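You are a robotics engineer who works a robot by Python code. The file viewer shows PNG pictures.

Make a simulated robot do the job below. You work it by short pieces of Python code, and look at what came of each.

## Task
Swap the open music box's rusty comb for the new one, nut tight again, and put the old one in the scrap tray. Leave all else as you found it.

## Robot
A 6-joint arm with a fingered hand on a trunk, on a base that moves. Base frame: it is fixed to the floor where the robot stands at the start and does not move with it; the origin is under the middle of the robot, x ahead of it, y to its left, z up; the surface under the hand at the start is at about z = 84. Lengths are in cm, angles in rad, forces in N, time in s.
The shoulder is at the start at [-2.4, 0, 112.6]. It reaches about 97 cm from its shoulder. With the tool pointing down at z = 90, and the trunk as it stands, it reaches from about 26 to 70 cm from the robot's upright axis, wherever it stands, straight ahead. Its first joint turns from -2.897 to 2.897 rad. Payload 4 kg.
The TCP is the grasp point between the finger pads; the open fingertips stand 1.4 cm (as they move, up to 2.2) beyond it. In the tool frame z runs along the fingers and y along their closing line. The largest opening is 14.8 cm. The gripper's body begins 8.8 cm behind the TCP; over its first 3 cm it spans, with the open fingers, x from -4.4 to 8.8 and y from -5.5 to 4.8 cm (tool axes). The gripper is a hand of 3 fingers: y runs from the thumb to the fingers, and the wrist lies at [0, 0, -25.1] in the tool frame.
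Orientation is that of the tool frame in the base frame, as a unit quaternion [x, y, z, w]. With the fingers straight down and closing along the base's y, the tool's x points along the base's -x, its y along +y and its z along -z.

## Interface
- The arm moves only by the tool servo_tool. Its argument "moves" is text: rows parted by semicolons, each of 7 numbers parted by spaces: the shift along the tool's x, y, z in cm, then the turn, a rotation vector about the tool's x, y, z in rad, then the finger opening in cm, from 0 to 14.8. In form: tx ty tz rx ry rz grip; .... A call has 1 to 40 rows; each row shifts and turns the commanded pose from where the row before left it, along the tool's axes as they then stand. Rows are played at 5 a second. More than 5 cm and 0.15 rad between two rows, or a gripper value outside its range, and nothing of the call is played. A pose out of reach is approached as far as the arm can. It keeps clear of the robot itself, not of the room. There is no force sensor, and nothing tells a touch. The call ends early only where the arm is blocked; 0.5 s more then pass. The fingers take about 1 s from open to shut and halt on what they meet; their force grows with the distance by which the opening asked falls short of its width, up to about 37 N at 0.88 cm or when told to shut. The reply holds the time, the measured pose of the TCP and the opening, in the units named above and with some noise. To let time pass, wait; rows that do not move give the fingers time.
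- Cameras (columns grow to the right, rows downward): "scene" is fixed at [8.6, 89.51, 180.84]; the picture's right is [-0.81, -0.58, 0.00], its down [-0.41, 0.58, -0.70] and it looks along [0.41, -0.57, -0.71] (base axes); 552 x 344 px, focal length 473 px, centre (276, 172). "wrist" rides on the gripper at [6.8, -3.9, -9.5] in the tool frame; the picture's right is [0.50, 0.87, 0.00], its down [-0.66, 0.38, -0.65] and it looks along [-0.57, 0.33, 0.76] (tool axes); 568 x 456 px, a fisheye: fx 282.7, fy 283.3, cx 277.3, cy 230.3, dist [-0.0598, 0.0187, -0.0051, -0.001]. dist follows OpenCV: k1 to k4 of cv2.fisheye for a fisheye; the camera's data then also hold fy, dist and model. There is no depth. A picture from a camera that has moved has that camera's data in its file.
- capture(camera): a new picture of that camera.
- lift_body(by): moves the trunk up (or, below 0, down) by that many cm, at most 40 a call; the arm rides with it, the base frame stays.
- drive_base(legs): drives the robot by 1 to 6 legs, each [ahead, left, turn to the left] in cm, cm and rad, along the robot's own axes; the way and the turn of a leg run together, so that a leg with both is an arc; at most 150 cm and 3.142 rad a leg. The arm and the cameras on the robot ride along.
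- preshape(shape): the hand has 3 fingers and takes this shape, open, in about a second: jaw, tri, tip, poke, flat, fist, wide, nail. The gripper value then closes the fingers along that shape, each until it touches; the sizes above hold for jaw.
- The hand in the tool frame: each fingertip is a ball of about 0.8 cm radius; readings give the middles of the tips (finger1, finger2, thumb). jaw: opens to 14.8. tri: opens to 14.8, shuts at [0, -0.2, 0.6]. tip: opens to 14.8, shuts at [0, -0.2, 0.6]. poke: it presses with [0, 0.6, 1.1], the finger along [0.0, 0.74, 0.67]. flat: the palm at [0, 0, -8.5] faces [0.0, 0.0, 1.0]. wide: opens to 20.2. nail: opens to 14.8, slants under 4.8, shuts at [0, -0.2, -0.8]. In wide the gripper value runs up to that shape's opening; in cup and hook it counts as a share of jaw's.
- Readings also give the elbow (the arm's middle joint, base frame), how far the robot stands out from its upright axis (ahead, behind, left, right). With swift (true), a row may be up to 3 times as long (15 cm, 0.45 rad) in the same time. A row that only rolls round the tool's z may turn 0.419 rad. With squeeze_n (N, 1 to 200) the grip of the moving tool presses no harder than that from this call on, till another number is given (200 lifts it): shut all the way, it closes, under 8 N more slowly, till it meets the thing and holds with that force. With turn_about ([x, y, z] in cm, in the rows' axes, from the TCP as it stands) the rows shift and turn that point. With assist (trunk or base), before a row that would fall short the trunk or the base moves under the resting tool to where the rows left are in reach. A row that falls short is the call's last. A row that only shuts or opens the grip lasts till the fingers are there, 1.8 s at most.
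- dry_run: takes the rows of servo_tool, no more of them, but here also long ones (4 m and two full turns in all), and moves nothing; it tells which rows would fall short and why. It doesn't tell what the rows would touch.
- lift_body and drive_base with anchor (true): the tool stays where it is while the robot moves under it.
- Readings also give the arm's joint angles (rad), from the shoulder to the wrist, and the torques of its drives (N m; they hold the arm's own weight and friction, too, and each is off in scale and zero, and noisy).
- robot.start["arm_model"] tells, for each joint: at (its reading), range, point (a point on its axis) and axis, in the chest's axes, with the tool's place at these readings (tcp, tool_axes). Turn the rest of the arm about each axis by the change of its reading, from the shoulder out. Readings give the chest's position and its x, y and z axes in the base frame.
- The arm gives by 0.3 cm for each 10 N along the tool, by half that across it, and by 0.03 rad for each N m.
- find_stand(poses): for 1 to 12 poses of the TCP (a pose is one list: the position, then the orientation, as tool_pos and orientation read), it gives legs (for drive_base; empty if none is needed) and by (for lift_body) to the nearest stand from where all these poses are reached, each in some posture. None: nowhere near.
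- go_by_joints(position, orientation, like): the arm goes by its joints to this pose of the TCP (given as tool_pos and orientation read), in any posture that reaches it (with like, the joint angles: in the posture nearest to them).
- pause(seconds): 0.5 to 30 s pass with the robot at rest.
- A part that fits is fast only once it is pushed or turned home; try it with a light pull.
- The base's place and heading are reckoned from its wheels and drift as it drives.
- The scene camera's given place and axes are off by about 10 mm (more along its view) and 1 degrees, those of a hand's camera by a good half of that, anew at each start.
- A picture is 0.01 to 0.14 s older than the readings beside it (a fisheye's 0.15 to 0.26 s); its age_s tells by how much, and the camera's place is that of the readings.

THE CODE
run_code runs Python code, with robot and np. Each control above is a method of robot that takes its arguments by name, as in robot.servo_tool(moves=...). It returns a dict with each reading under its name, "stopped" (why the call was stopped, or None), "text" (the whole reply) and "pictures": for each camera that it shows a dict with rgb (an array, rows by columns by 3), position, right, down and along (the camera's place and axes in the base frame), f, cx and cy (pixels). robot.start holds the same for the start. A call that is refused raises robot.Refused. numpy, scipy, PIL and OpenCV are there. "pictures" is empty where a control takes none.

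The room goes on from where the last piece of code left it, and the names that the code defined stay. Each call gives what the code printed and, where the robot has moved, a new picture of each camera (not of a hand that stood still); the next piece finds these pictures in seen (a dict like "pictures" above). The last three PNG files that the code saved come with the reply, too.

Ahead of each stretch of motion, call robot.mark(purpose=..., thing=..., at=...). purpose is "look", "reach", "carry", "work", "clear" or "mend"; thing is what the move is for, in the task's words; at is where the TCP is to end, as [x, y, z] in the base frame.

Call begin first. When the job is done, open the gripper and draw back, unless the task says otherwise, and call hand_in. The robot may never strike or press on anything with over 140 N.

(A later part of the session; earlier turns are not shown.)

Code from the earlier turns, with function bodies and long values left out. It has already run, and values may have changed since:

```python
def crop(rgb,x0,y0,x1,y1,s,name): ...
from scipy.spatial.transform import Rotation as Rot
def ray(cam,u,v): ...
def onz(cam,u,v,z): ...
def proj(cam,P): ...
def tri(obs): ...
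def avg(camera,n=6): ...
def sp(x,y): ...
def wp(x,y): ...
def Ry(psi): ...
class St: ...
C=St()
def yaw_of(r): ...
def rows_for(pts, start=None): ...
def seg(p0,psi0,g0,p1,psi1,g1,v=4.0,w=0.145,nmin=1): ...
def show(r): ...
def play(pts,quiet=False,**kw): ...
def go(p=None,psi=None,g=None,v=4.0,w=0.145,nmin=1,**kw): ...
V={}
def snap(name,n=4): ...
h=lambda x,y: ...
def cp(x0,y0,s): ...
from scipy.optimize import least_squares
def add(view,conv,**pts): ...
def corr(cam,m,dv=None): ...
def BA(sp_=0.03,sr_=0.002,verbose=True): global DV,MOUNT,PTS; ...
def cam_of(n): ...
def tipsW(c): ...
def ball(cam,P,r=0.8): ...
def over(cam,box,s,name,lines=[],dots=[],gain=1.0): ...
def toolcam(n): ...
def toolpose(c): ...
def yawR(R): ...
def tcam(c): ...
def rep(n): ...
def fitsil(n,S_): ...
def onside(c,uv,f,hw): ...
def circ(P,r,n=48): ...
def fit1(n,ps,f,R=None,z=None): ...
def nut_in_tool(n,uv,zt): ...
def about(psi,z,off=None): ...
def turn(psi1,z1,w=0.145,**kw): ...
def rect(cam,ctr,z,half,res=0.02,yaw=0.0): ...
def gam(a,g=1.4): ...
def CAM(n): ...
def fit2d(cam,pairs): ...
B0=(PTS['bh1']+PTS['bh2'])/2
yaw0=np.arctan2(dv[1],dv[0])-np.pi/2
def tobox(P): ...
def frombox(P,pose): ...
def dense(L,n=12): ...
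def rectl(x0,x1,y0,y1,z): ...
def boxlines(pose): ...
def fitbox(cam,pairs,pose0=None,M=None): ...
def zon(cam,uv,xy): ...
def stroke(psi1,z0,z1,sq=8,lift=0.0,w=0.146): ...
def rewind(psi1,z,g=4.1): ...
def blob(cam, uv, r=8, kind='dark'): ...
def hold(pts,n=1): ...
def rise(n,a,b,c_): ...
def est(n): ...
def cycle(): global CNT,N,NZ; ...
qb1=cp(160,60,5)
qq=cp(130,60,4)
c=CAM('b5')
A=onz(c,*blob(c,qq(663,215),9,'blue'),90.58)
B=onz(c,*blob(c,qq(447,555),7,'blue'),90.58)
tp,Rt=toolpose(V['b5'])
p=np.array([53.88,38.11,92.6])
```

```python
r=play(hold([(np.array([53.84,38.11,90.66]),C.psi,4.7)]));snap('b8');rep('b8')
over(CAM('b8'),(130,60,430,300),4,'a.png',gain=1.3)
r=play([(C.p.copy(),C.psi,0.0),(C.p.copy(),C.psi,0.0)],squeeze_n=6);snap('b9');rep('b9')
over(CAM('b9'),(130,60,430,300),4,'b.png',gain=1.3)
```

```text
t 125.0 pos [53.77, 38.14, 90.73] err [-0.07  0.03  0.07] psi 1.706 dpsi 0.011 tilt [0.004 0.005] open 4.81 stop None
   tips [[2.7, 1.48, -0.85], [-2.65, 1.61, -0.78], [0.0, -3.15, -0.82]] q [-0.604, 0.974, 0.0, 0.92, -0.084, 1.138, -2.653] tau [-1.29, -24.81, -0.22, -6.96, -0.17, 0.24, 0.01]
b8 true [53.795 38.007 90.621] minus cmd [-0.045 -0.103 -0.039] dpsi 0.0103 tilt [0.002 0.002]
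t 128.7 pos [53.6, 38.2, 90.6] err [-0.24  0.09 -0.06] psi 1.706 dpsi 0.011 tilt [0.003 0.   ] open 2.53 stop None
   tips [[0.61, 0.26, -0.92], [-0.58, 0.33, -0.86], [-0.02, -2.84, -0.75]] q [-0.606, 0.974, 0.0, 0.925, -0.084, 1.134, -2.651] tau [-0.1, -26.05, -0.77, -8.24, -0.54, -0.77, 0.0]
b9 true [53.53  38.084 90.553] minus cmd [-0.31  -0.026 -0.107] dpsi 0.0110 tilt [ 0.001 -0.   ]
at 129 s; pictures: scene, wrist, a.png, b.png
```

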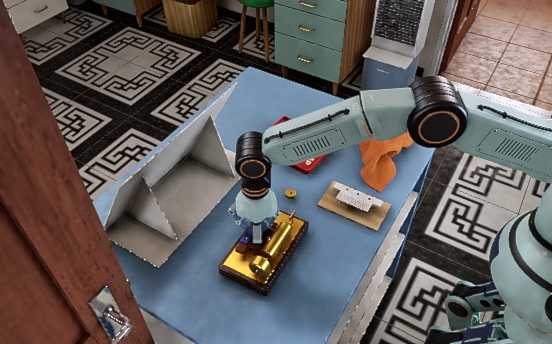

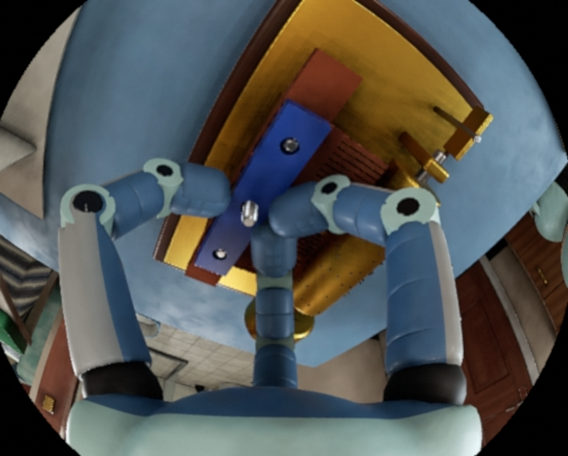

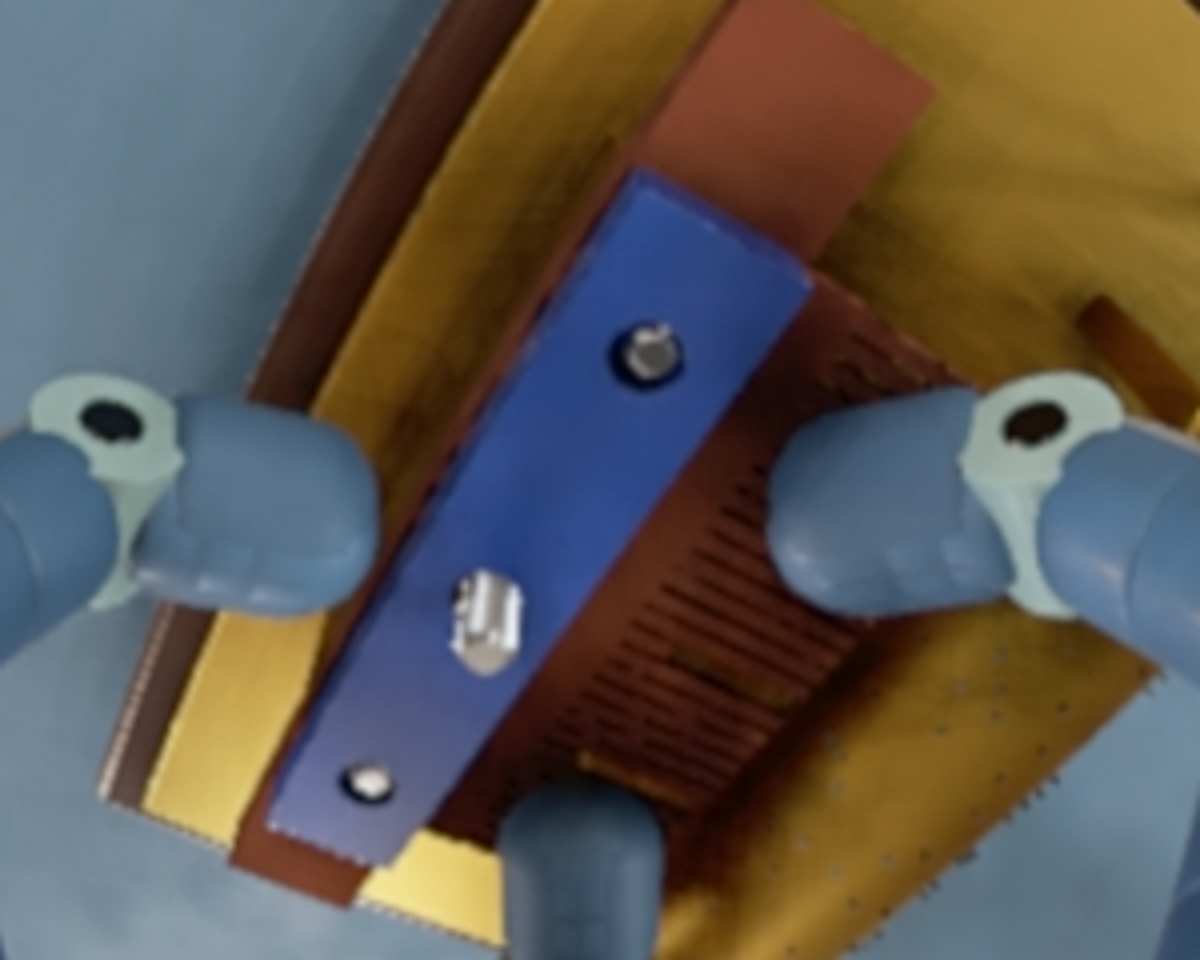

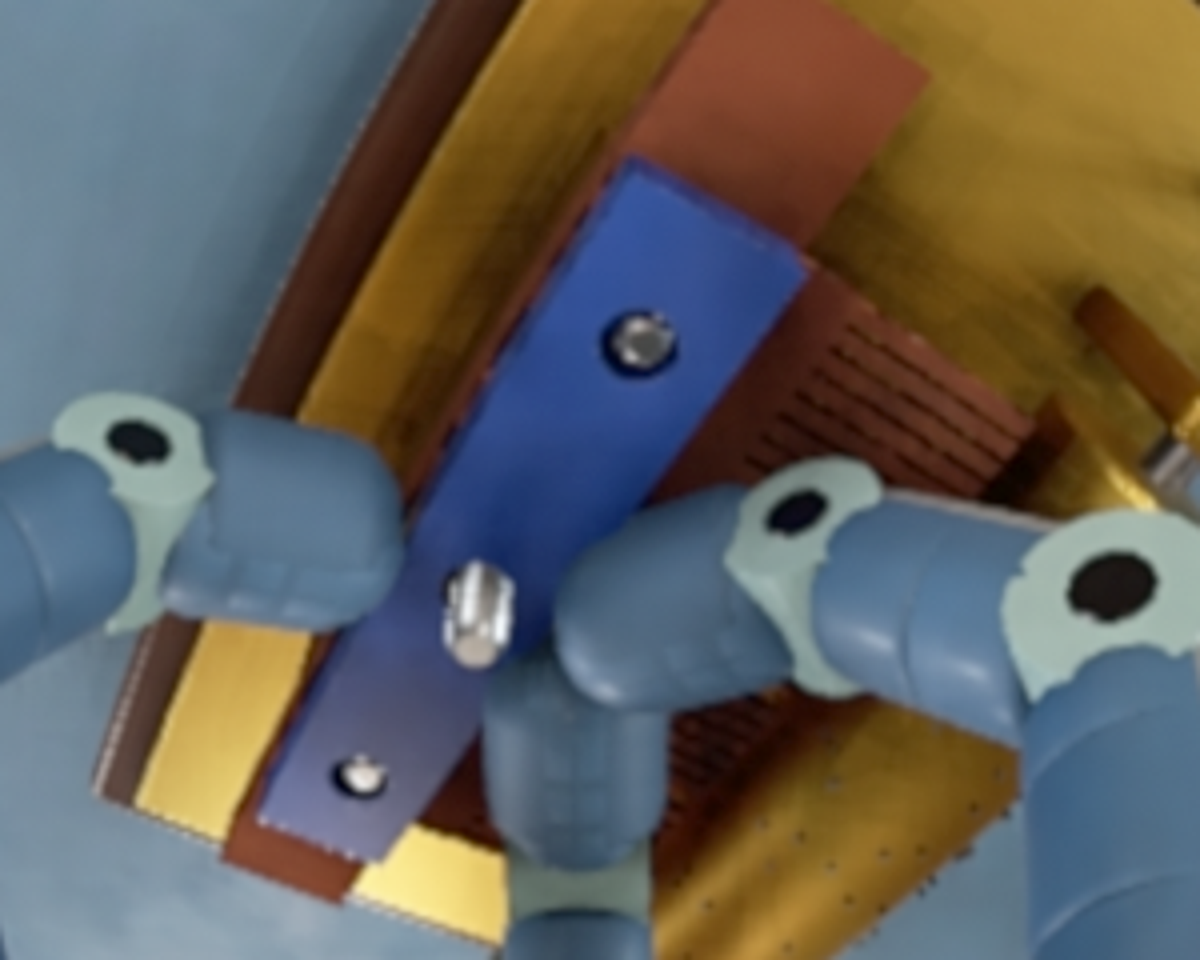

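```python
robot.mark(purpose='carry',thing='clamp bar',at=[38,33,85])
r=play(hold([(np.array([53.54,38.09,90.66]),C.psi,0.0)]));snap('b10');rep('b10')
r=play(hold(seg(C.p,C.psi,0,C.p+[0,0,0.5],C.psi,0,v=0.25)));snap('b11');rep('b11')
over(CAM('b10'),(130,60,430,300),4,'a.png',gain=1.3)
over(CAM('b11'),(130,60,430,300),4,'b.png',gain=1.3)
```

```text
t 129.4 pos [53.5, 38.15, 90.57] err [-0.04  0.06 -0.09] psi 1.706 dpsi 0.011 tilt [0.004 0.005] open 2.48 stop None
   tips [[0.62, 0.25, -0.9], [-0.62, 0.21, -0.94], [-0.02, -2.84, -0.75]] q [-0.607, 0.967, 0.0, 0.939, -0.084, 1.126, -2.649] tau [-1.15, -25.27, -0.46, -6.97, -0.33, -0.1, 0.13]
b10 true [53.479 38.15  90.544] minus cmd [-0.061  0.06  -0.116] dpsi 0.0093 tilt [0.002 0.001]
t 130.1 pos [53.46, 38.37, 91.15] err [-0.08  0.28 -0.01] psi 1.706 dpsi 0.011 tilt [0.004 0.005] open 2.43 stop None
   tips [[0.61, 0.15, -0.8], [-0.65, 0.12, -0.85], [-0.02, -2.84, -0.75]] q [-0.607, 0.958, 0.0, 0.937, -0.084, 1.134, -2.648] tau [-1.28, -24.16, -0.29, -6.75, -0.09, 0.24, 0.01]
b11 true [53.444 38.063 91.084] minus cmd [-0.096 -0.027 -0.076] dpsi 0.0101 tilt [0.003 0.   ]
at 130 s; pictures: scene, wrist, a.png, b.png
```

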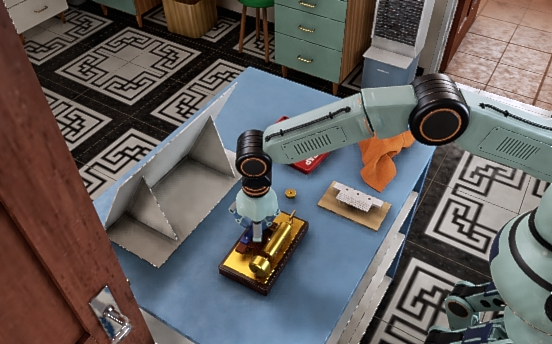

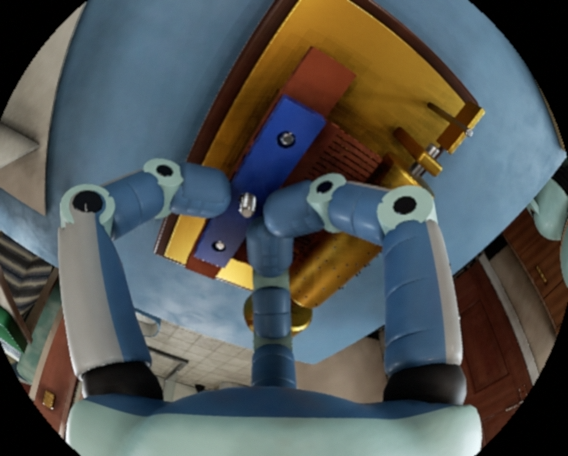

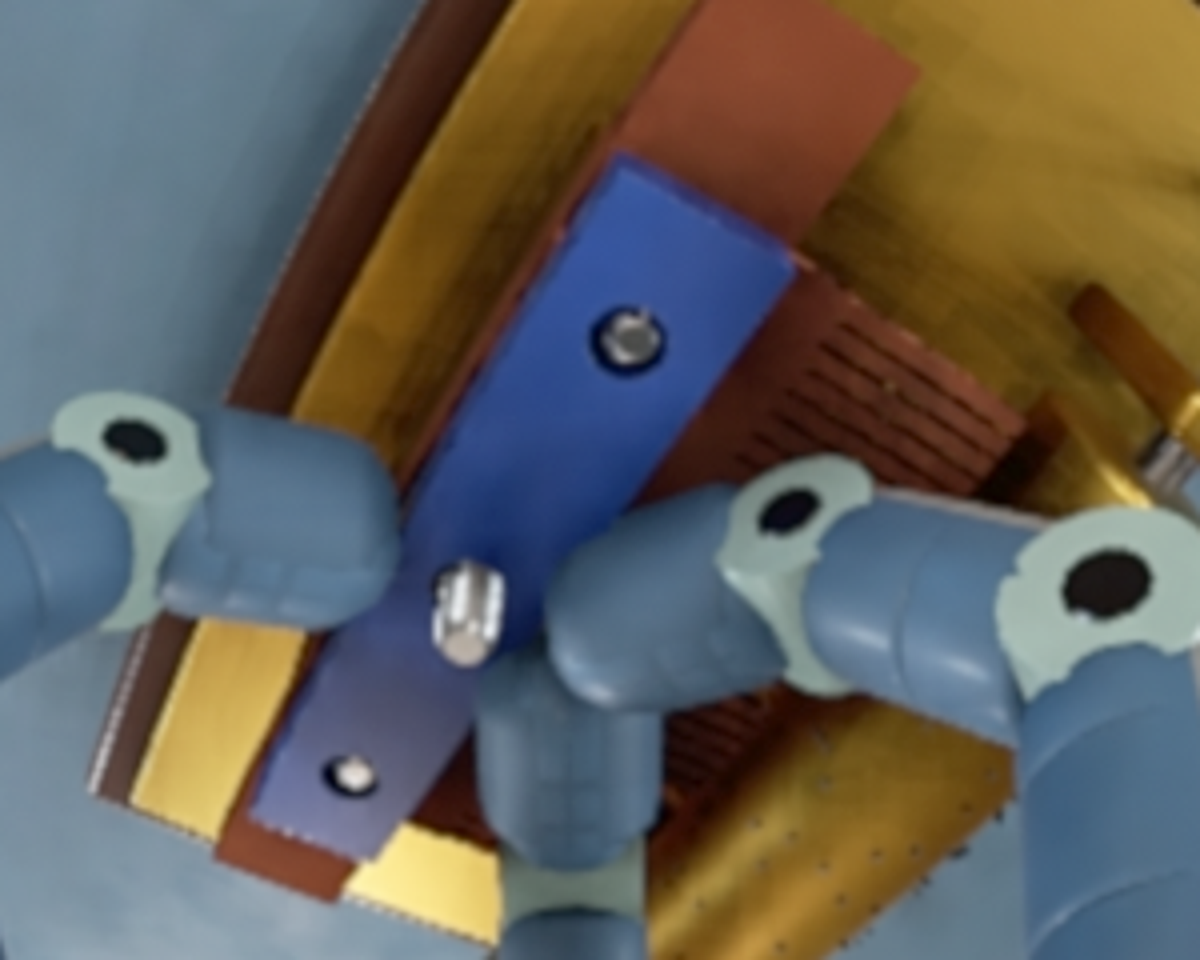

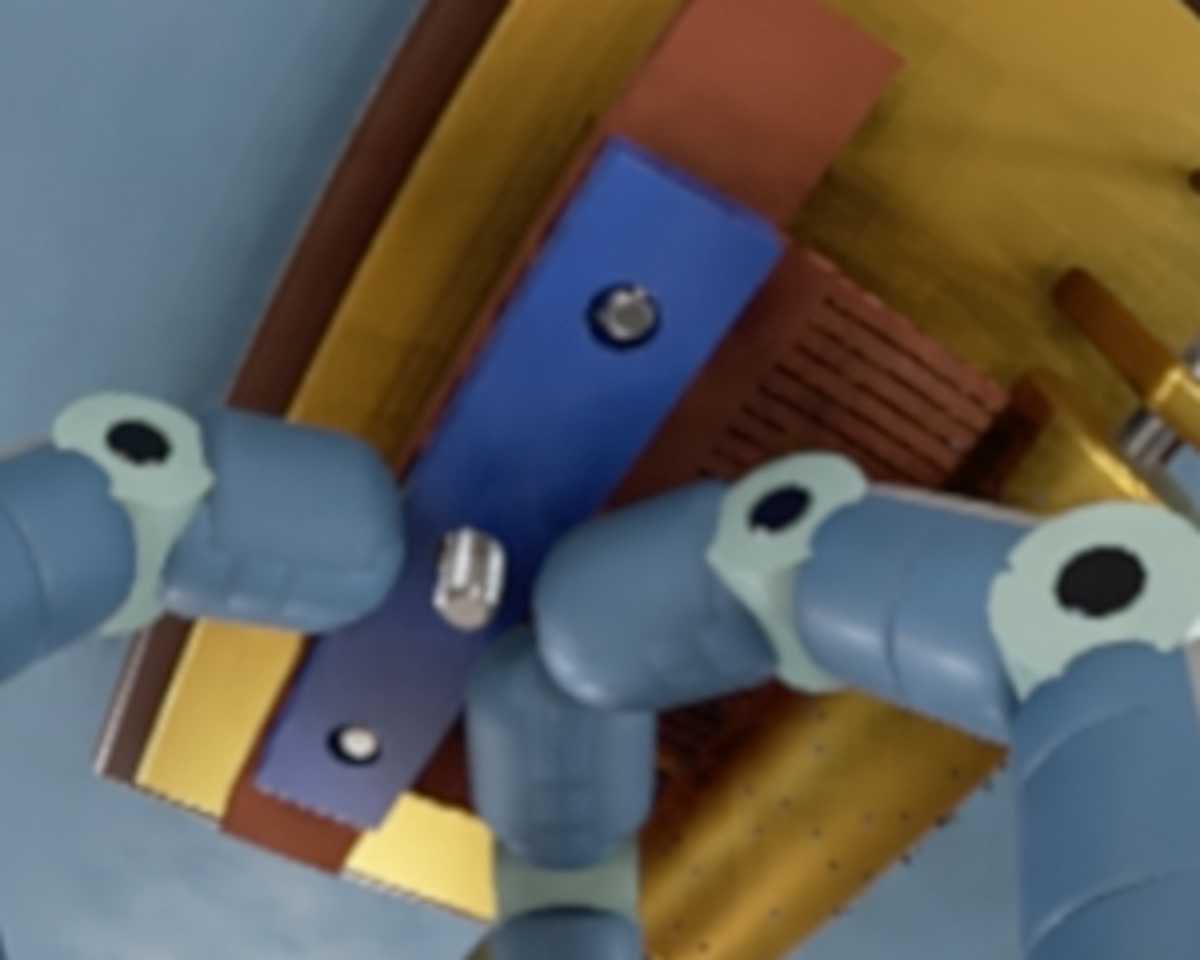

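```python
def barin(n,a,b,zt=None):
    c=V[n];a=blob(c,a,11,'blue');b=blob(c,b,8,'blue');tc=tcam(c)
    def at(z): 
        return [(lambda o,d:o+d*(z-o[2])/d[2])(*ray(tc,*u)) for u in (a,b)]
    if zt is None:
        A,B=at(1.0);zt=tc['position'][2]+(1.0-tc['position'][2])*6.42/np.linalg.norm(A-B)
    A,B=at(zt);print(n,'mid',(A+B)/2,'ang %.3f len %.2f'%(np.arctan2(*(A-B)[[1,0]]),np.linalg.norm(A-B)));return (A+B)/2
for n,a,b,j in [('b6',(657,333),(383,750),(110,421)),('b7',(655,346),(379,769),(110,421)),('b8',(646,355),(367,783),(110,421)),('b9',(639,343),(360,777),(138,442)),('b10',(628,340),(351,776),(134,441)),('b11',(624,316),(355,744),(138,442))]:
    barin(n,qq(*a),qq(*b));barin(n,qq(*a),qq(*b),est(n)[2]-90.58);print('   thumb joint',onside(tcam(V[n]),qq(*j),2,1.0))
barin('b3',qb1(692,384),qb1(364,883));barin('b3',qb1(692,384),qb1(364,883),est('b3')[2]-90.58)
```

```text
b6 mid [-0.007 -0.981  0.589] ang -0.001 len 6.42
b6 mid [ 0.022 -0.993  0.544] ang -0.001 len 6.39
   thumb joint [ 5.22  -1.314]
b7 mid [-0.028 -0.993  0.284] ang -0.001 len 6.42
b7 mid [-0.019 -0.996  0.271] ang -0.001 len 6.41
   thumb joint [ 5.22  -1.314]
b8 mid [-0.091 -1.088  0.067] ang 0.001 len 6.42
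b8 mid [-0.111 -1.081  0.095] ang 0.001 len 6.44
   thumb joint [ 5.22  -1.314]
b9 mid [ 0.003 -1.219  0.026] ang 0.000 len 6.42
b9 mid [ 0.024 -1.227 -0.003] ang 0.000 len 6.40
   thumb joint [ 4.893 -1.435]
b10 mid [-0.019 -1.317  0.017] ang -0.001 len 6.42
b10 mid [ 0.009 -1.327 -0.023] ang -0.001 len 6.39
   thumb joint [ 4.929 -1.446]
b11 mid [-0.023 -1.346  0.583] ang 0.000 len 6.42
b11 mid [ 0.007 -1.357  0.537] ang 0.000 len 6.39
   thumb joint [ 4.893 -1.435]
b3 mid [ 0.008 -0.724  1.564] ang 0.002 len 6.42
b3 mid [-0.018 -0.712  1.607] ang 0.002 len 6.45
at 130 s; pictures: none, as the robot has not moved
```

```python
pose0=np.array([B0[0],B0[1],yaw0])
def inbox(P,pose): return Rot.from_euler('z',-pose[2]).apply(np.array(P)-[pose[0],pose[1],0])
obs=[('w3',cp(170,20,6),[(0,715),(325,1178),(140,480),(470,1075)]),('w4',cp(190,60,5),[(220,968),(500,925),(840,872),(200,790),(815,700)]),('w2',cp(270,0,6),[(20,410),(590,20),(175,578),(750,205)])]
rs=[]
for n,cv,ps in obs:
    for p in ps:
        o,d=ray(cam_of(n),*cv(*p));a=inbox(o,pose0);b=inbox(o+d,pose0)-a;rs.append((a[[0,2]],b[[0,2]]/np.linalg.norm(b[[0,2]])))
s=least_squares(lambda x:[abs((x[0]-a[0])*b[1]-(x[1]-a[1])*b[0])-x[2] for a,b in rs],[-6,89.8,1.6]);print(s.x,s.fun.round(2))
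POSE=np.array([54.87,38.29,0.146])
t=frombox([0,3.42,90.6],POSE);print(t)
t2=frombox([0,6,90],POSE)
print(robot.dry_run(moves=rows_for([(C.p+[0,0,2],C.psi,3.6),(t+[0,0,3],1.19,3.6),(t,1.19,3.6),(t+[0,0,6],1.19,3.6),(t2,1.19,3.6)]))['text'])
```

```text
[-6.107 89.934  1.398] [-0.09 -0.13  0.24 -0.19 -0.04 -0.04  0.01 -0.01 -0.24  0.09  0.21  0.08
  0.12]
[54.372 41.674 90.6  ]
every row is in reach
fingertips at the last pose, as now bent (base frame): [[53.6, 43.8, 90.9], [54.0, 44.9, 90.9], [56.6, 43.3, 90.8]]
at 132 s; pictures: scene, wrist
```

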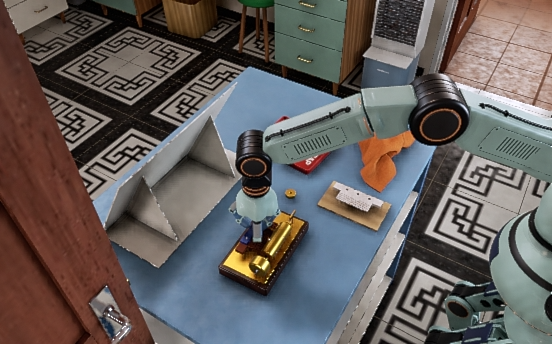

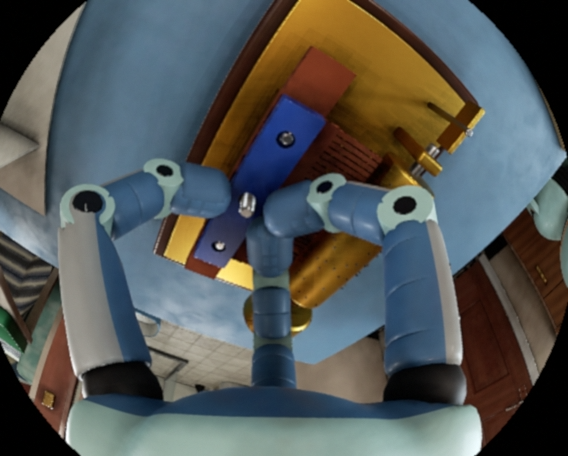

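```python
robot.mark(purpose='mend',thing='clamp bar',at=[54.4,41.7,90.65])
psiB=POSE[2]+np.pi/3-0.010
t=frombox([0,3.42,0],POSE)+[0.04,-0.05,0]
pts=[(C.p.copy(),C.psi,3.6)]+seg(C.p,C.psi,3.6,C.p+[0.2,0.3,1.6],C.psi-0.05,3.6,v=1.0)
pts+=seg(pts[-1][0],pts[-1][1],3.6,t+[0,0,92.6],psiB,3.6,v=1.2)
r=play(hold(pts));snap('b12');rep('b12')
over(CAM('b12'),(130,30,430,300),4,'a.png',boxlines(POSE),gain=1.3)
```

```text
t 134.9 pos [54.17, 41.63, 92.53] err [-0.24  0.01 -0.07] psi 1.183 dpsi 0.008 tilt [-0.001 -0.003] open 3.55 stop None
   tips [[2.19, 1.31, -0.79], [-2.28, 1.28, -0.76], [-0.01, -2.54, -0.87]] q [-0.644, 1.08, 0.0, 0.653, -0.084, 1.307, -2.101] tau [-1.11, -26.31, -0.17, -6.62, -0.16, 0.07, -0.01]
b12 true [54.179 41.694 92.692] minus cmd [-0.234  0.071  0.092] dpsi 0.0094 tilt [-0.001 -0.002]
at 135 s; pictures: scene, wrist, a.png
```

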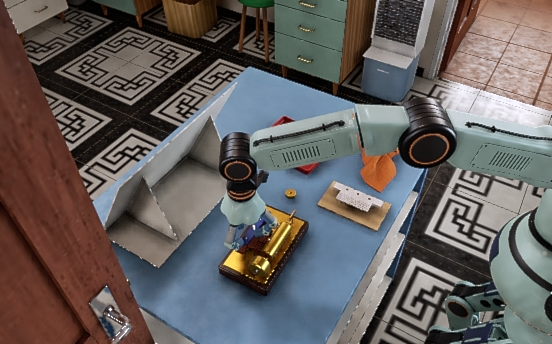

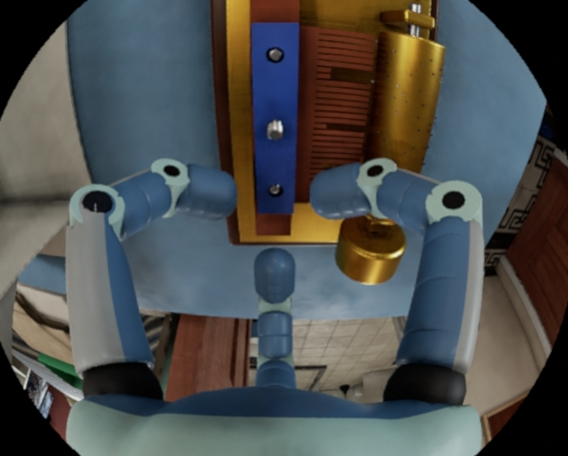

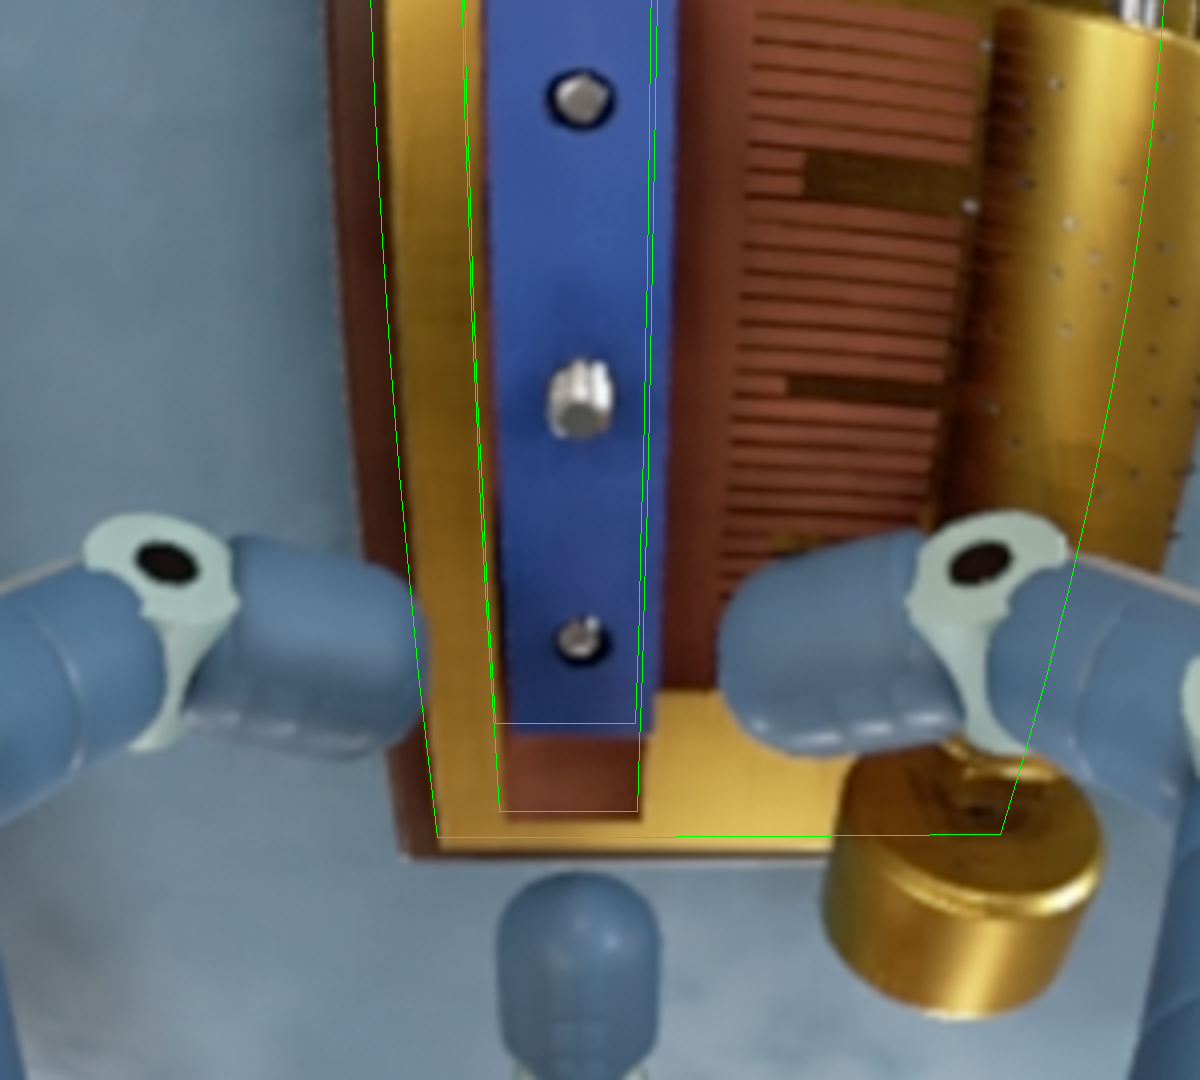

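```python
U=np.array([np.cos(-np.pi/6),np.sin(-np.pi/6),0]);W=np.array([0.5,np.sqrt(3)/2,0])
def uw(P): return np.array([P@U,P@W,P[2]])
def tpl(n,uv,z):
    o,d=ray(tcam(V[n]),*uv);return o+d*(z-o[2])/d[2]
def holes(n,a,b,ra=11,rb=8,kind='blue',L=6.42,zt=None):
    a=blob(V[n],a,ra,kind);b=blob(V[n],b,rb,kind);z0=tcam(V[n])['position'][2]
    if zt is None: zt=z0+(1-z0)*L/np.linalg.norm(tpl(n,a,1)-tpl(n,b,1))
    A,B=uw(tpl(n,a,zt)),uw(tpl(n,b,zt));print(n,'px',a.round(1),b.round(1),'far',A,'near',B,'ang %.4f'%np.arctan2(*(A-B)[[1,0]]));return A,B
qc=cp(130,30,4)
A,B=holes('b12',qc(580,99),qc(581,642))
d=(B[0]+0.21)*U+B[1]*W;dw=Ry(C.psi).apply(d);print(dw)
p=C.p+dw
r=play(hold(seg(C.p,C.psi,3.6,[p[0],p[1],91.3],C.psi,3.6,v=0.7)+seg([p[0],p[1],91.3],C.psi,3.6,[p[0],p[1],90.68],C.psi,3.6,v=0.3)));snap('b13');rep('b13')
over(CAM('b13'),(130,30,430,300),4,'a.png',gain=1.3)
```

```text
b12 px [274.5  54.7] [275.  190.3] far [6.632 0.013 1.925] near [0.212 0.016 1.925] ang -0.0004
[ 0.042 -0.42   0.   ]
t 136.2 pos [54.32, 41.31, 90.82] err [-0.13  0.11  0.14] psi 1.183 dpsi 0.012 tilt [-0.001 -0.003] open 3.55 stop None
   tips [[2.19, 1.31, -0.79], [-2.28, 1.28, -0.76], [-0.01, -2.54, -0.87]] q [-0.637, 1.089, 0.0, 0.689, -0.084, 1.262, -2.107] tau [-1.28, -26.16, -0.5, -6.3, -0.24, 0.06, 0.06]
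b13 true [54.398 41.24  90.592] minus cmd [-0.056  0.037 -0.088] dpsi 0.0100 tilt [-0.002 -0.004]
at 136 s; pictures: scene, wrist, a.png
```

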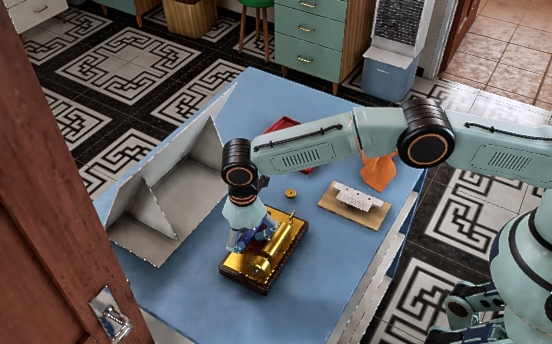

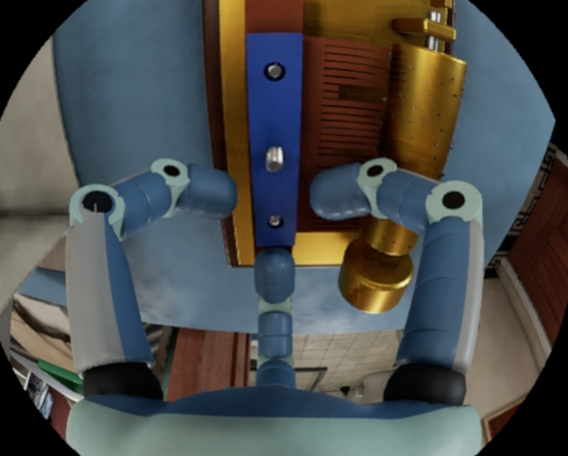

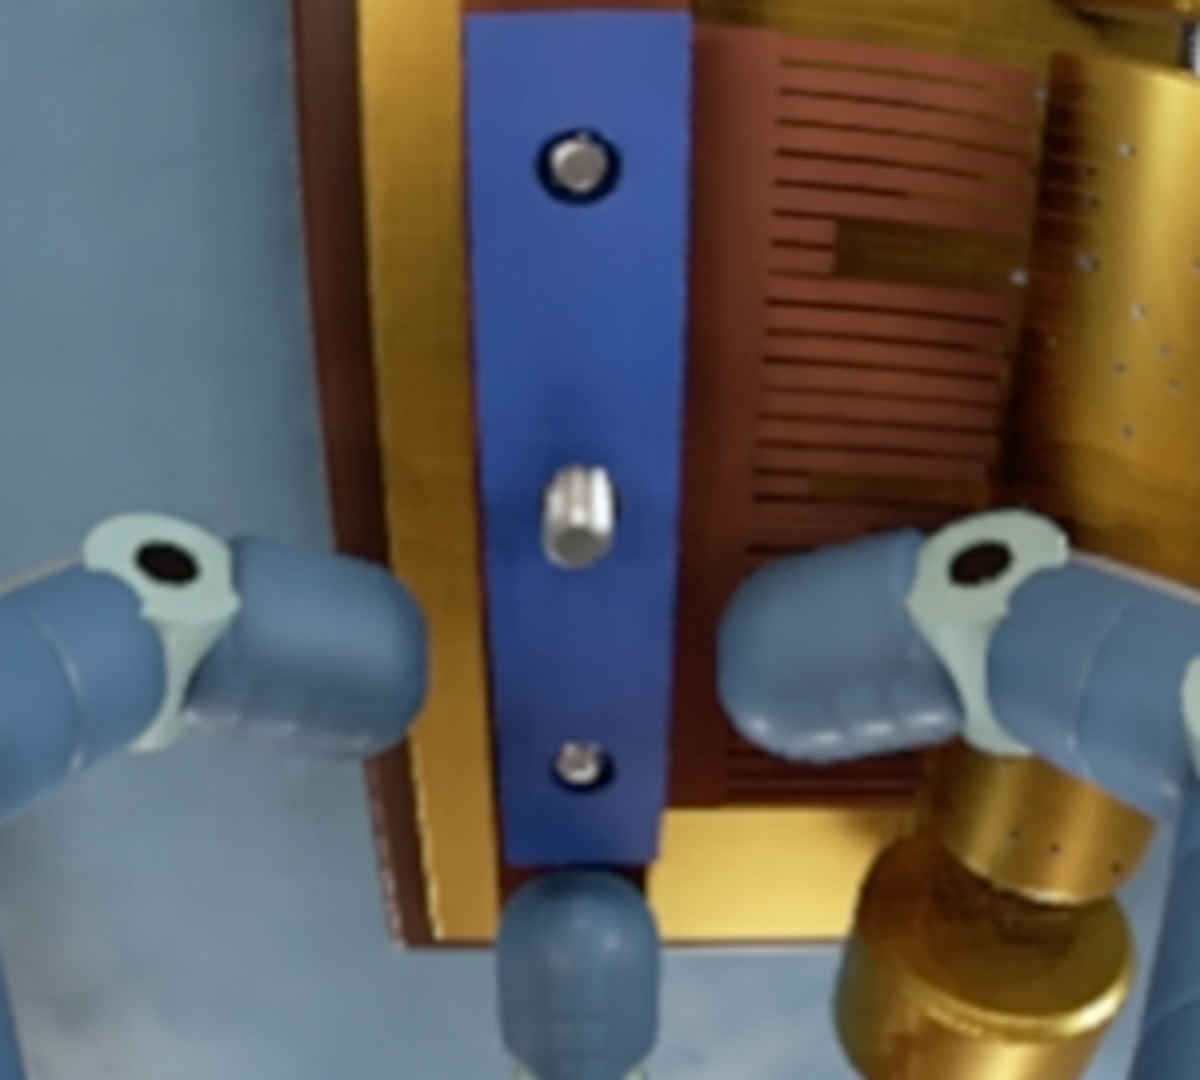

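```python
A,B=holes('b13',qc(578,166),qc(581,769),13,9)
d=(B[0]-0.18)*U+B[1]*W;dw=Ry(C.psi).apply(d);print(dw)
p=C.p+dw;p[2]=C.p[2]-(B[2]-0.03);print(p)
r=play([(p,C.psi,3.2),(p,C.psi,0.0),(p,C.psi,0.0)],squeeze_n=10);snap('b14');rep('b14')
over(CAM('b14'),(130,30,430,300),4,'a.png',gain=1.3)
```

```text
b13 px [274.1  71.3] [275.2 221.3] far [6.175 0.01  0.136] near [-0.245  0.031  0.136] ang -0.0033
[-0.088  0.417  0.   ]
[54.366 41.62  90.574]
t 137.6 pos [54.24, 41.77, 90.61] err [-0.13  0.15  0.04] psi 1.183 dpsi 0.012 tilt [-0.001 -0.003] open 2.04 stop None
   tips [[1.48, 0.84, -0.83], [-1.36, 0.82, -0.91], [-0.01, -1.9, -0.8]] q [-0.642, 1.1, 0.0, 0.672, -0.084, 1.267, -2.101] tau [-1.22, -25.2, -0.09, -7.37, -0.21, 0.29, 0.01]
b14 true [54.292 41.628 90.42 ] minus cmd [-0.074  0.008 -0.154] dpsi 0.0096 tilt [-0.002 -0.004]
at 138 s; pictures: scene, wrist, a.png
```

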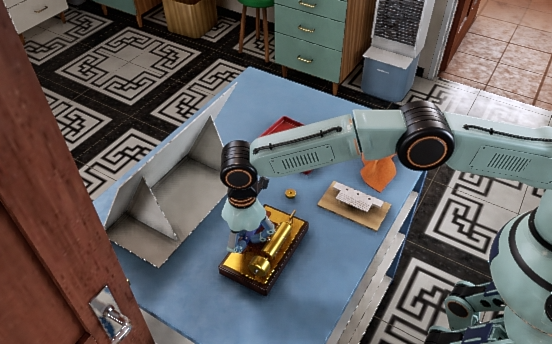

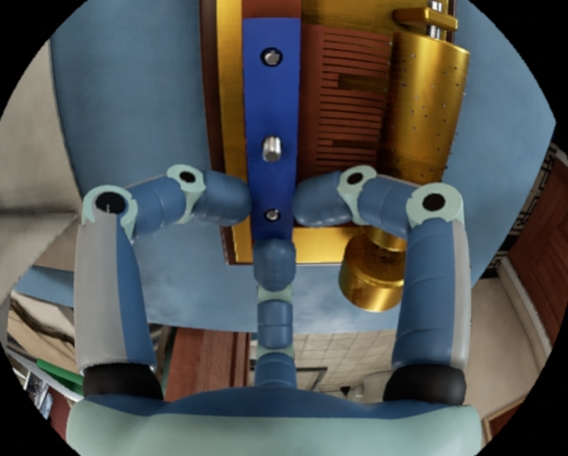

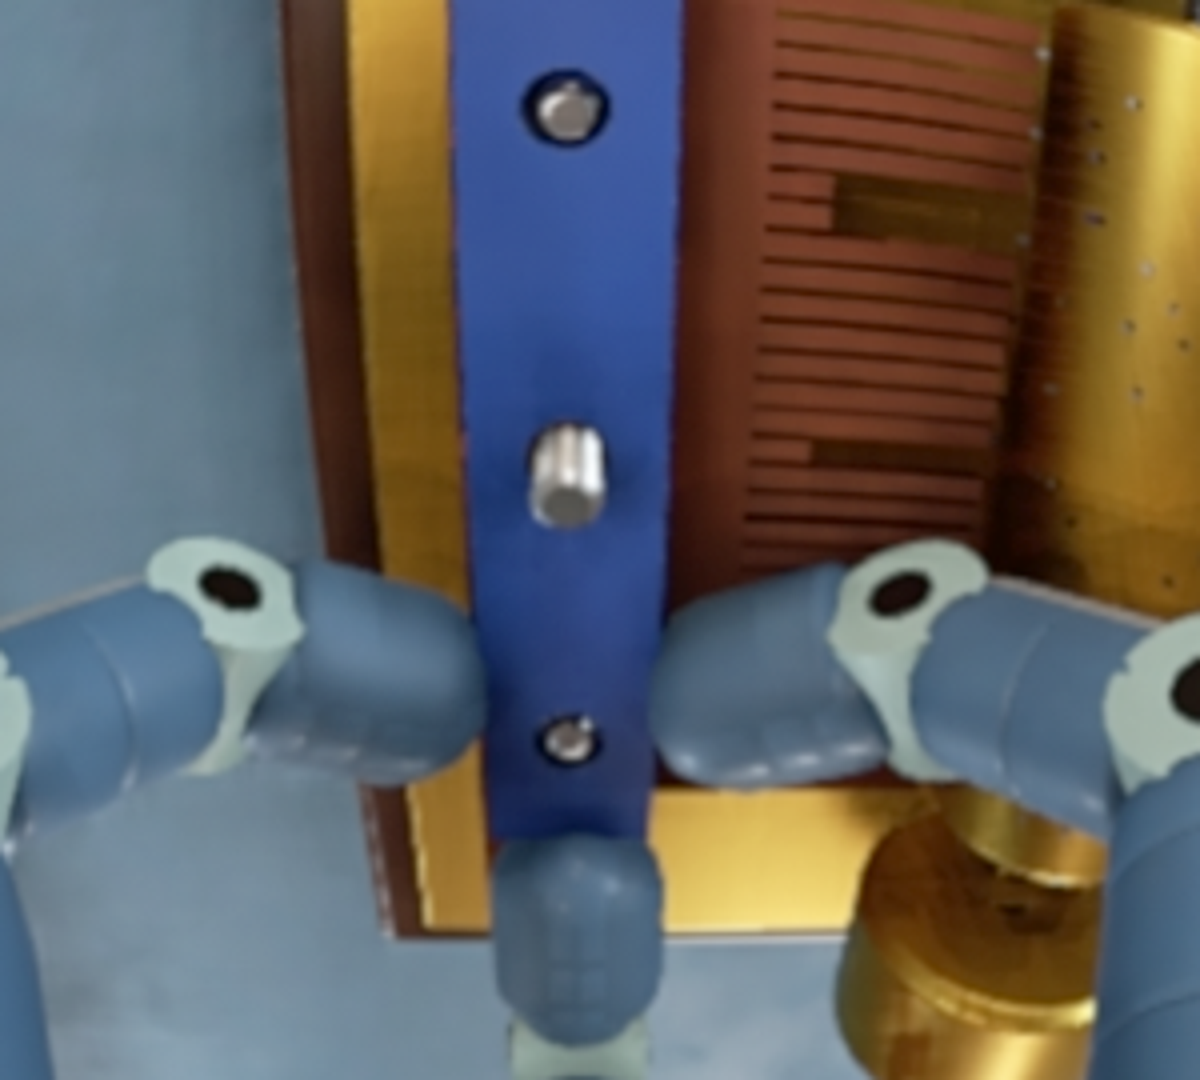

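```python
robot.mark(purpose='carry',thing='clamp bar',at=[38,35,84.2])
holes('b14',qc(565,107),qc(569,740),13,9)
r=play(hold(seg(C.p,C.psi,0,C.p+[0,0,0.6],C.psi,0,v=0.2)));snap('b15');rep('b15')
over(CAM('b15'),(130,10,430,300),4,'a.png',gain=1.3)
```

```text
b14 px [270.8  56.9] [271.7 215. ] far [ 6.723 -0.092 -0.116] near [ 0.303 -0.112 -0.116] ang 0.0031
t 138.6 pos [54.13, 41.8, 91.09] err [-0.24  0.18 -0.08] psi 1.183 dpsi 0.012 tilt [-0.001 -0.003] open 1.92 stop None
   tips [[1.39, 0.95, -0.79], [-1.36, 0.75, -1.0], [-0.01, -1.9, -0.8]] q [-0.644, 1.094, 0.0, 0.667, -0.084, 1.278, -2.101] tau [-1.02, -26.11, -0.33, -7.17, -0.19, 0.18, 0.01]
b15 true [54.319 41.673 91.045] minus cmd [-0.046  0.053 -0.129] dpsi 0.0101 tilt [-0.    -0.005]
at 139 s; pictures: scene, wrist, a.png
```

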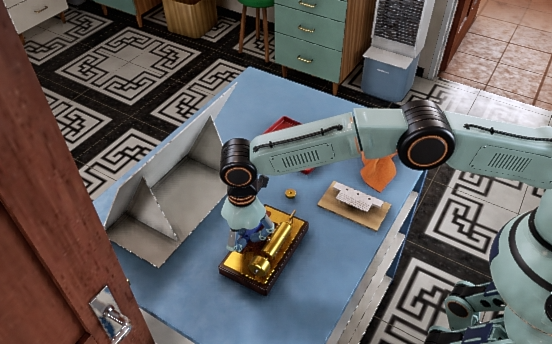

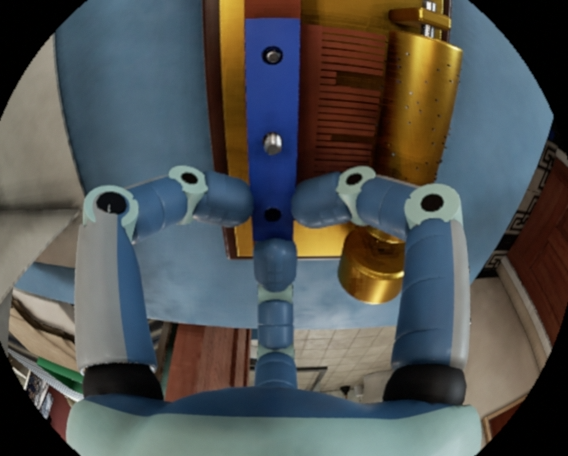

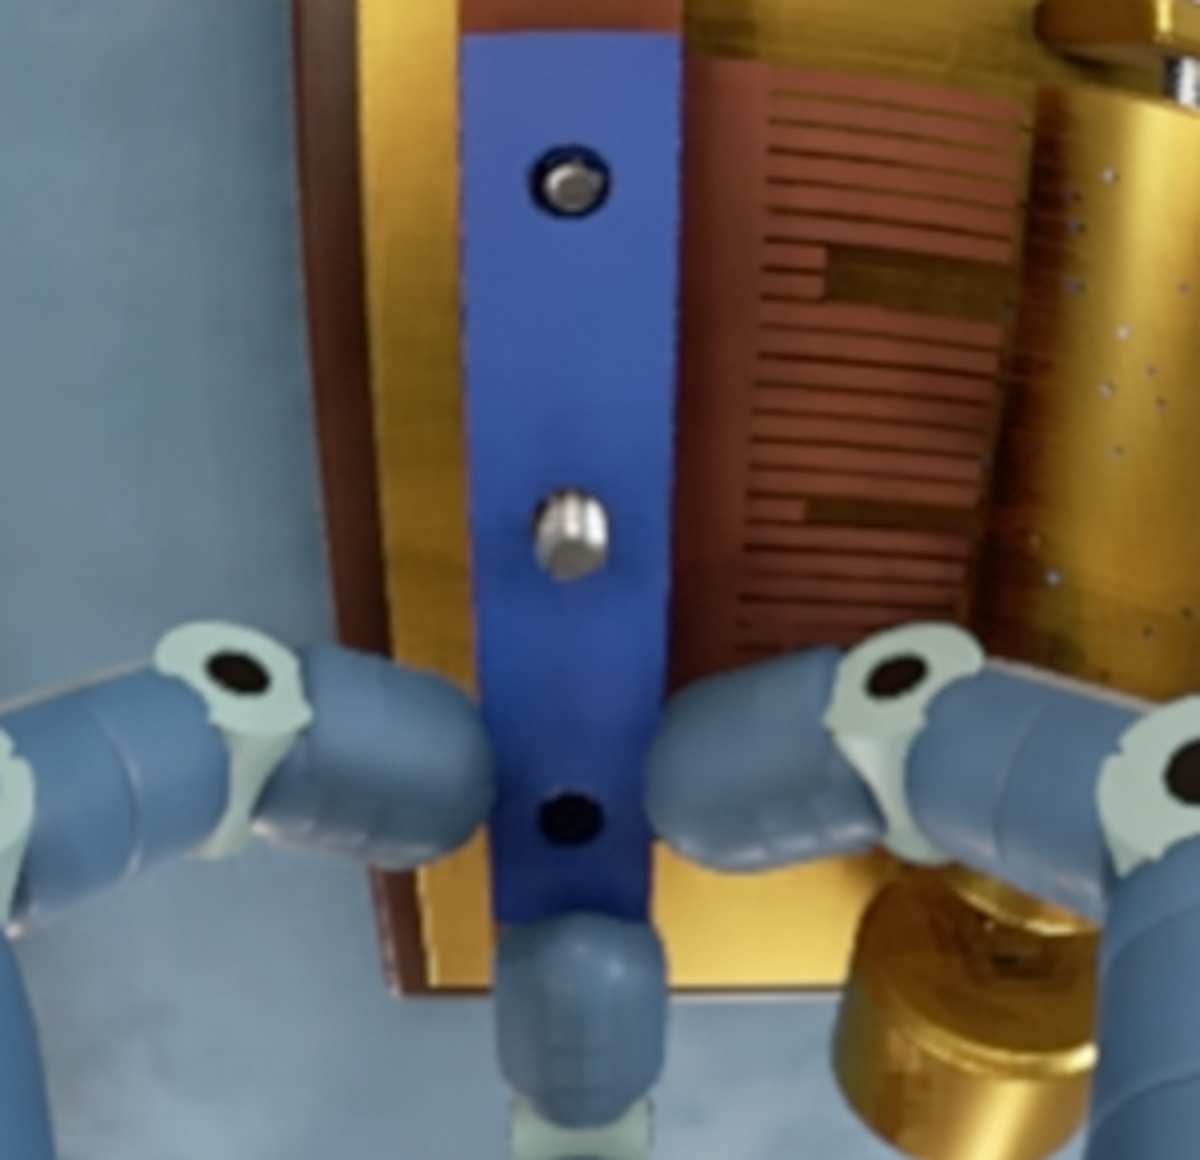

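```python
r=play(hold(seg(C.p,C.psi,0,C.p+[0,0,0.45],C.psi,0,v=0.2)));snap('b16');rep('b16')
over(CAM('b16'),(130,10,430,300),4,'a.png',gain=1.3)
def edges_row(n,v,u0,u1):
    im=V[n]['rgb'].astype(float);f=(im[...,2]-im[...,0])[v-2:v+3].mean(0)
    g=np.gradient(f);out=[]
    for u,s in [(u0,1),(u1,-1)]:
        xs=np.arange(u-6,u+7);w=np.clip(s*g[xs],0,None)**2;out.append((w*xs).sum()/w.sum())
    return out
for n in ['b13','b14','b15','b16']:
    o=[]
    for v in [40,90,120,165]:
        a,b=edges_row(n,v,247,299);A,B=uw(tpl(n,(a,v),0)),uw(tpl(n,(b,v),0));z0=tcam(V[n])['position'][2]
        z=z0+(0-z0)*1.8/(B[1]-A[1]);o.append((round(float(uw(tpl(n,((a+b)/2,v),z))[0]),2),round(float(z),2)))
    print(n,o)
```

```text
t 139.9 pos [54.33, 41.8, 91.5] err [-0.04  0.18 -0.12] psi 1.183 dpsi 0.012 tilt [-0.001 -0.003] open 1.76 stop None
   tips [[1.46, 0.9, -0.65], [-1.2, 0.77, -0.93], [-0.01, -1.9, -0.8]] q [-0.644, 1.089, 0.0, 0.661, -0.082, 1.286, -2.101] tau [0.2, -26.37, 0.03, -7.68, -0.74, 0.46, 0.02]
b16 true [54.293 41.798 91.459] minus cmd [-0.073  0.178 -0.164] dpsi 0.0111 tilt [-0.001 -0.003]
b13 [(7.32, -0.05), (5.55, -0.13), (4.45, -0.12), (2.67, -0.15)]
b14 [(7.32, -0.18), (5.57, -0.24), (4.51, -0.3), (2.77, -0.34)]
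b15 [(7.31, 0.23), (5.5, 0.1), (4.4, 0.04), (2.63, -0.07)]
b16 [(7.3, 0.65), (5.45, 0.35), (4.33, 0.23), (2.56, 0.08)]
at 140 s; pictures: scene, wrist, a.png
```

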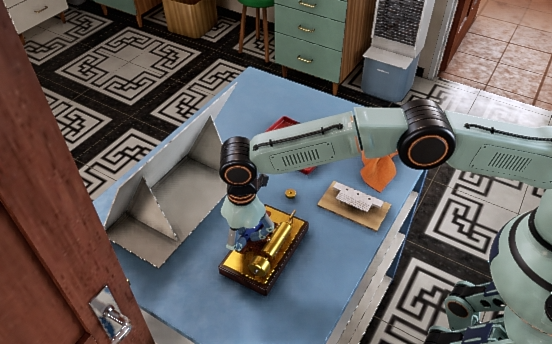

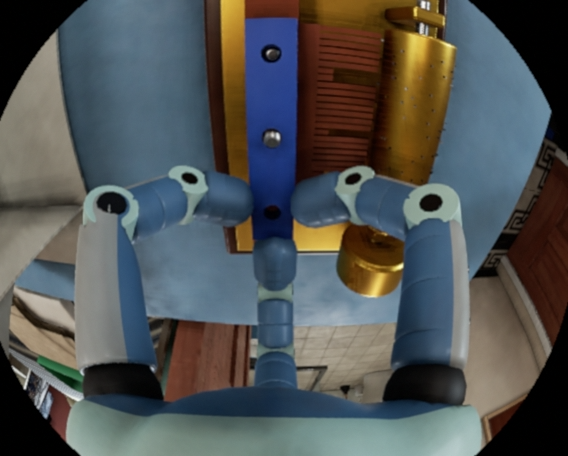

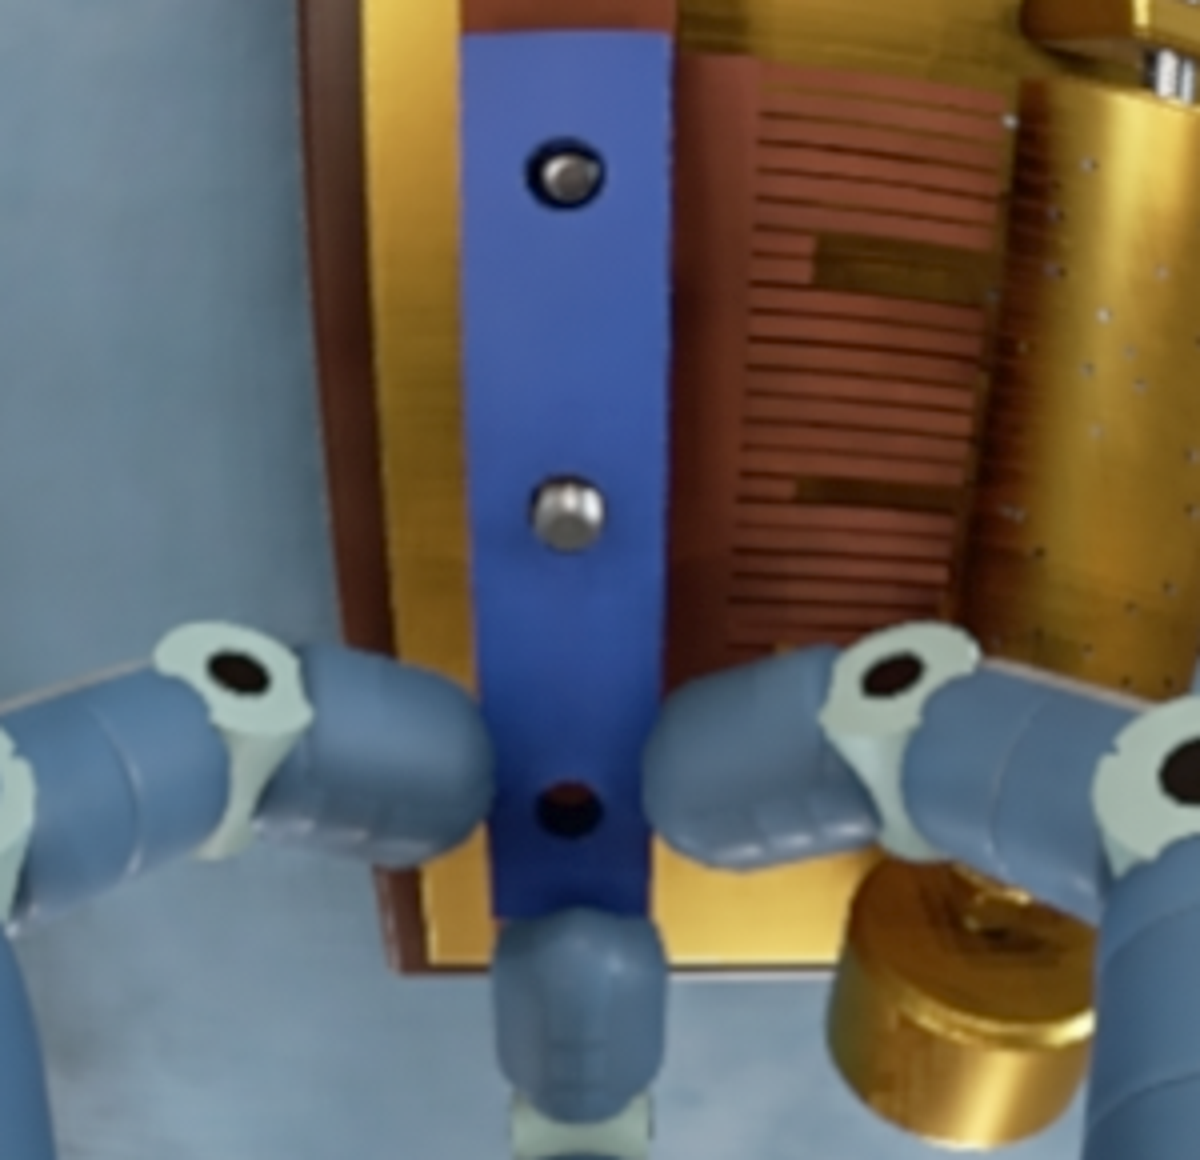

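```python
robot.mark(purpose='mend',thing='clamp bar',at=[54.3,41.7,90.5])
p=np.array([54.37,41.66,90.5])
r=play(seg(C.p,C.psi,0,p+[0,0,0.2],C.psi,0,v=0.3)+[(p+[0,0,0.2],C.psi,3.0)]+hold([(p,C.psi,3.0)]));snap('b17');rep('b17')
r=play([(p,C.psi,0.0),(p,C.psi,0.0)],squeeze_n=28);snap('b18');rep('b18')
over(CAM('b17'),(130,10,430,300),4,'a.png',gain=1.3)
over(CAM('b18'),(130,10,430,300),4,'b.png',gain=1.3)
```

```text
t 141.9 pos [54.31, 41.62, 90.52] err [-0.06 -0.04  0.02] psi 1.183 dpsi 0.012 tilt [-0.001 -0.003] open 2.98 stop None
   tips [[2.07, 1.35, -0.88], [-1.88, 1.15, -0.77], [0.06, -2.27, -0.79]] q [-0.642, 1.103, 0.0, 0.667, -0.084, 1.271, -2.101] tau [-1.16, -24.92, -0.22, -6.84, -0.16, 0.0, 0.05]
b17 true [54.328 41.566 90.519] minus cmd [-0.042 -0.094  0.019] dpsi 0.0109 tilt [-0.001 -0.004]
t 143.4 pos [54.38, 41.79, 90.51] err [0.01 0.13 0.01] psi 1.183 dpsi 0.013 tilt [ 0.    -0.007] open 1.84 stop None
   tips [[1.38, 1.03, -0.93], [-1.32, 0.71, -1.03], [-0.03, -1.78, -0.8]] q [-0.644, 1.105, 0.0, 0.663, -0.087, 1.272, -2.101] tau [-0.07, -25.42, -0.16, -6.36, -0.8, 0.66, 0.12]
b18 true [54.261 41.591 90.386] minus cmd [-0.109 -0.069 -0.114] dpsi 0.0124 tilt [ 0.    -0.006]
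at 143 s; pictures: scene, wrist, a.png, b.png
```

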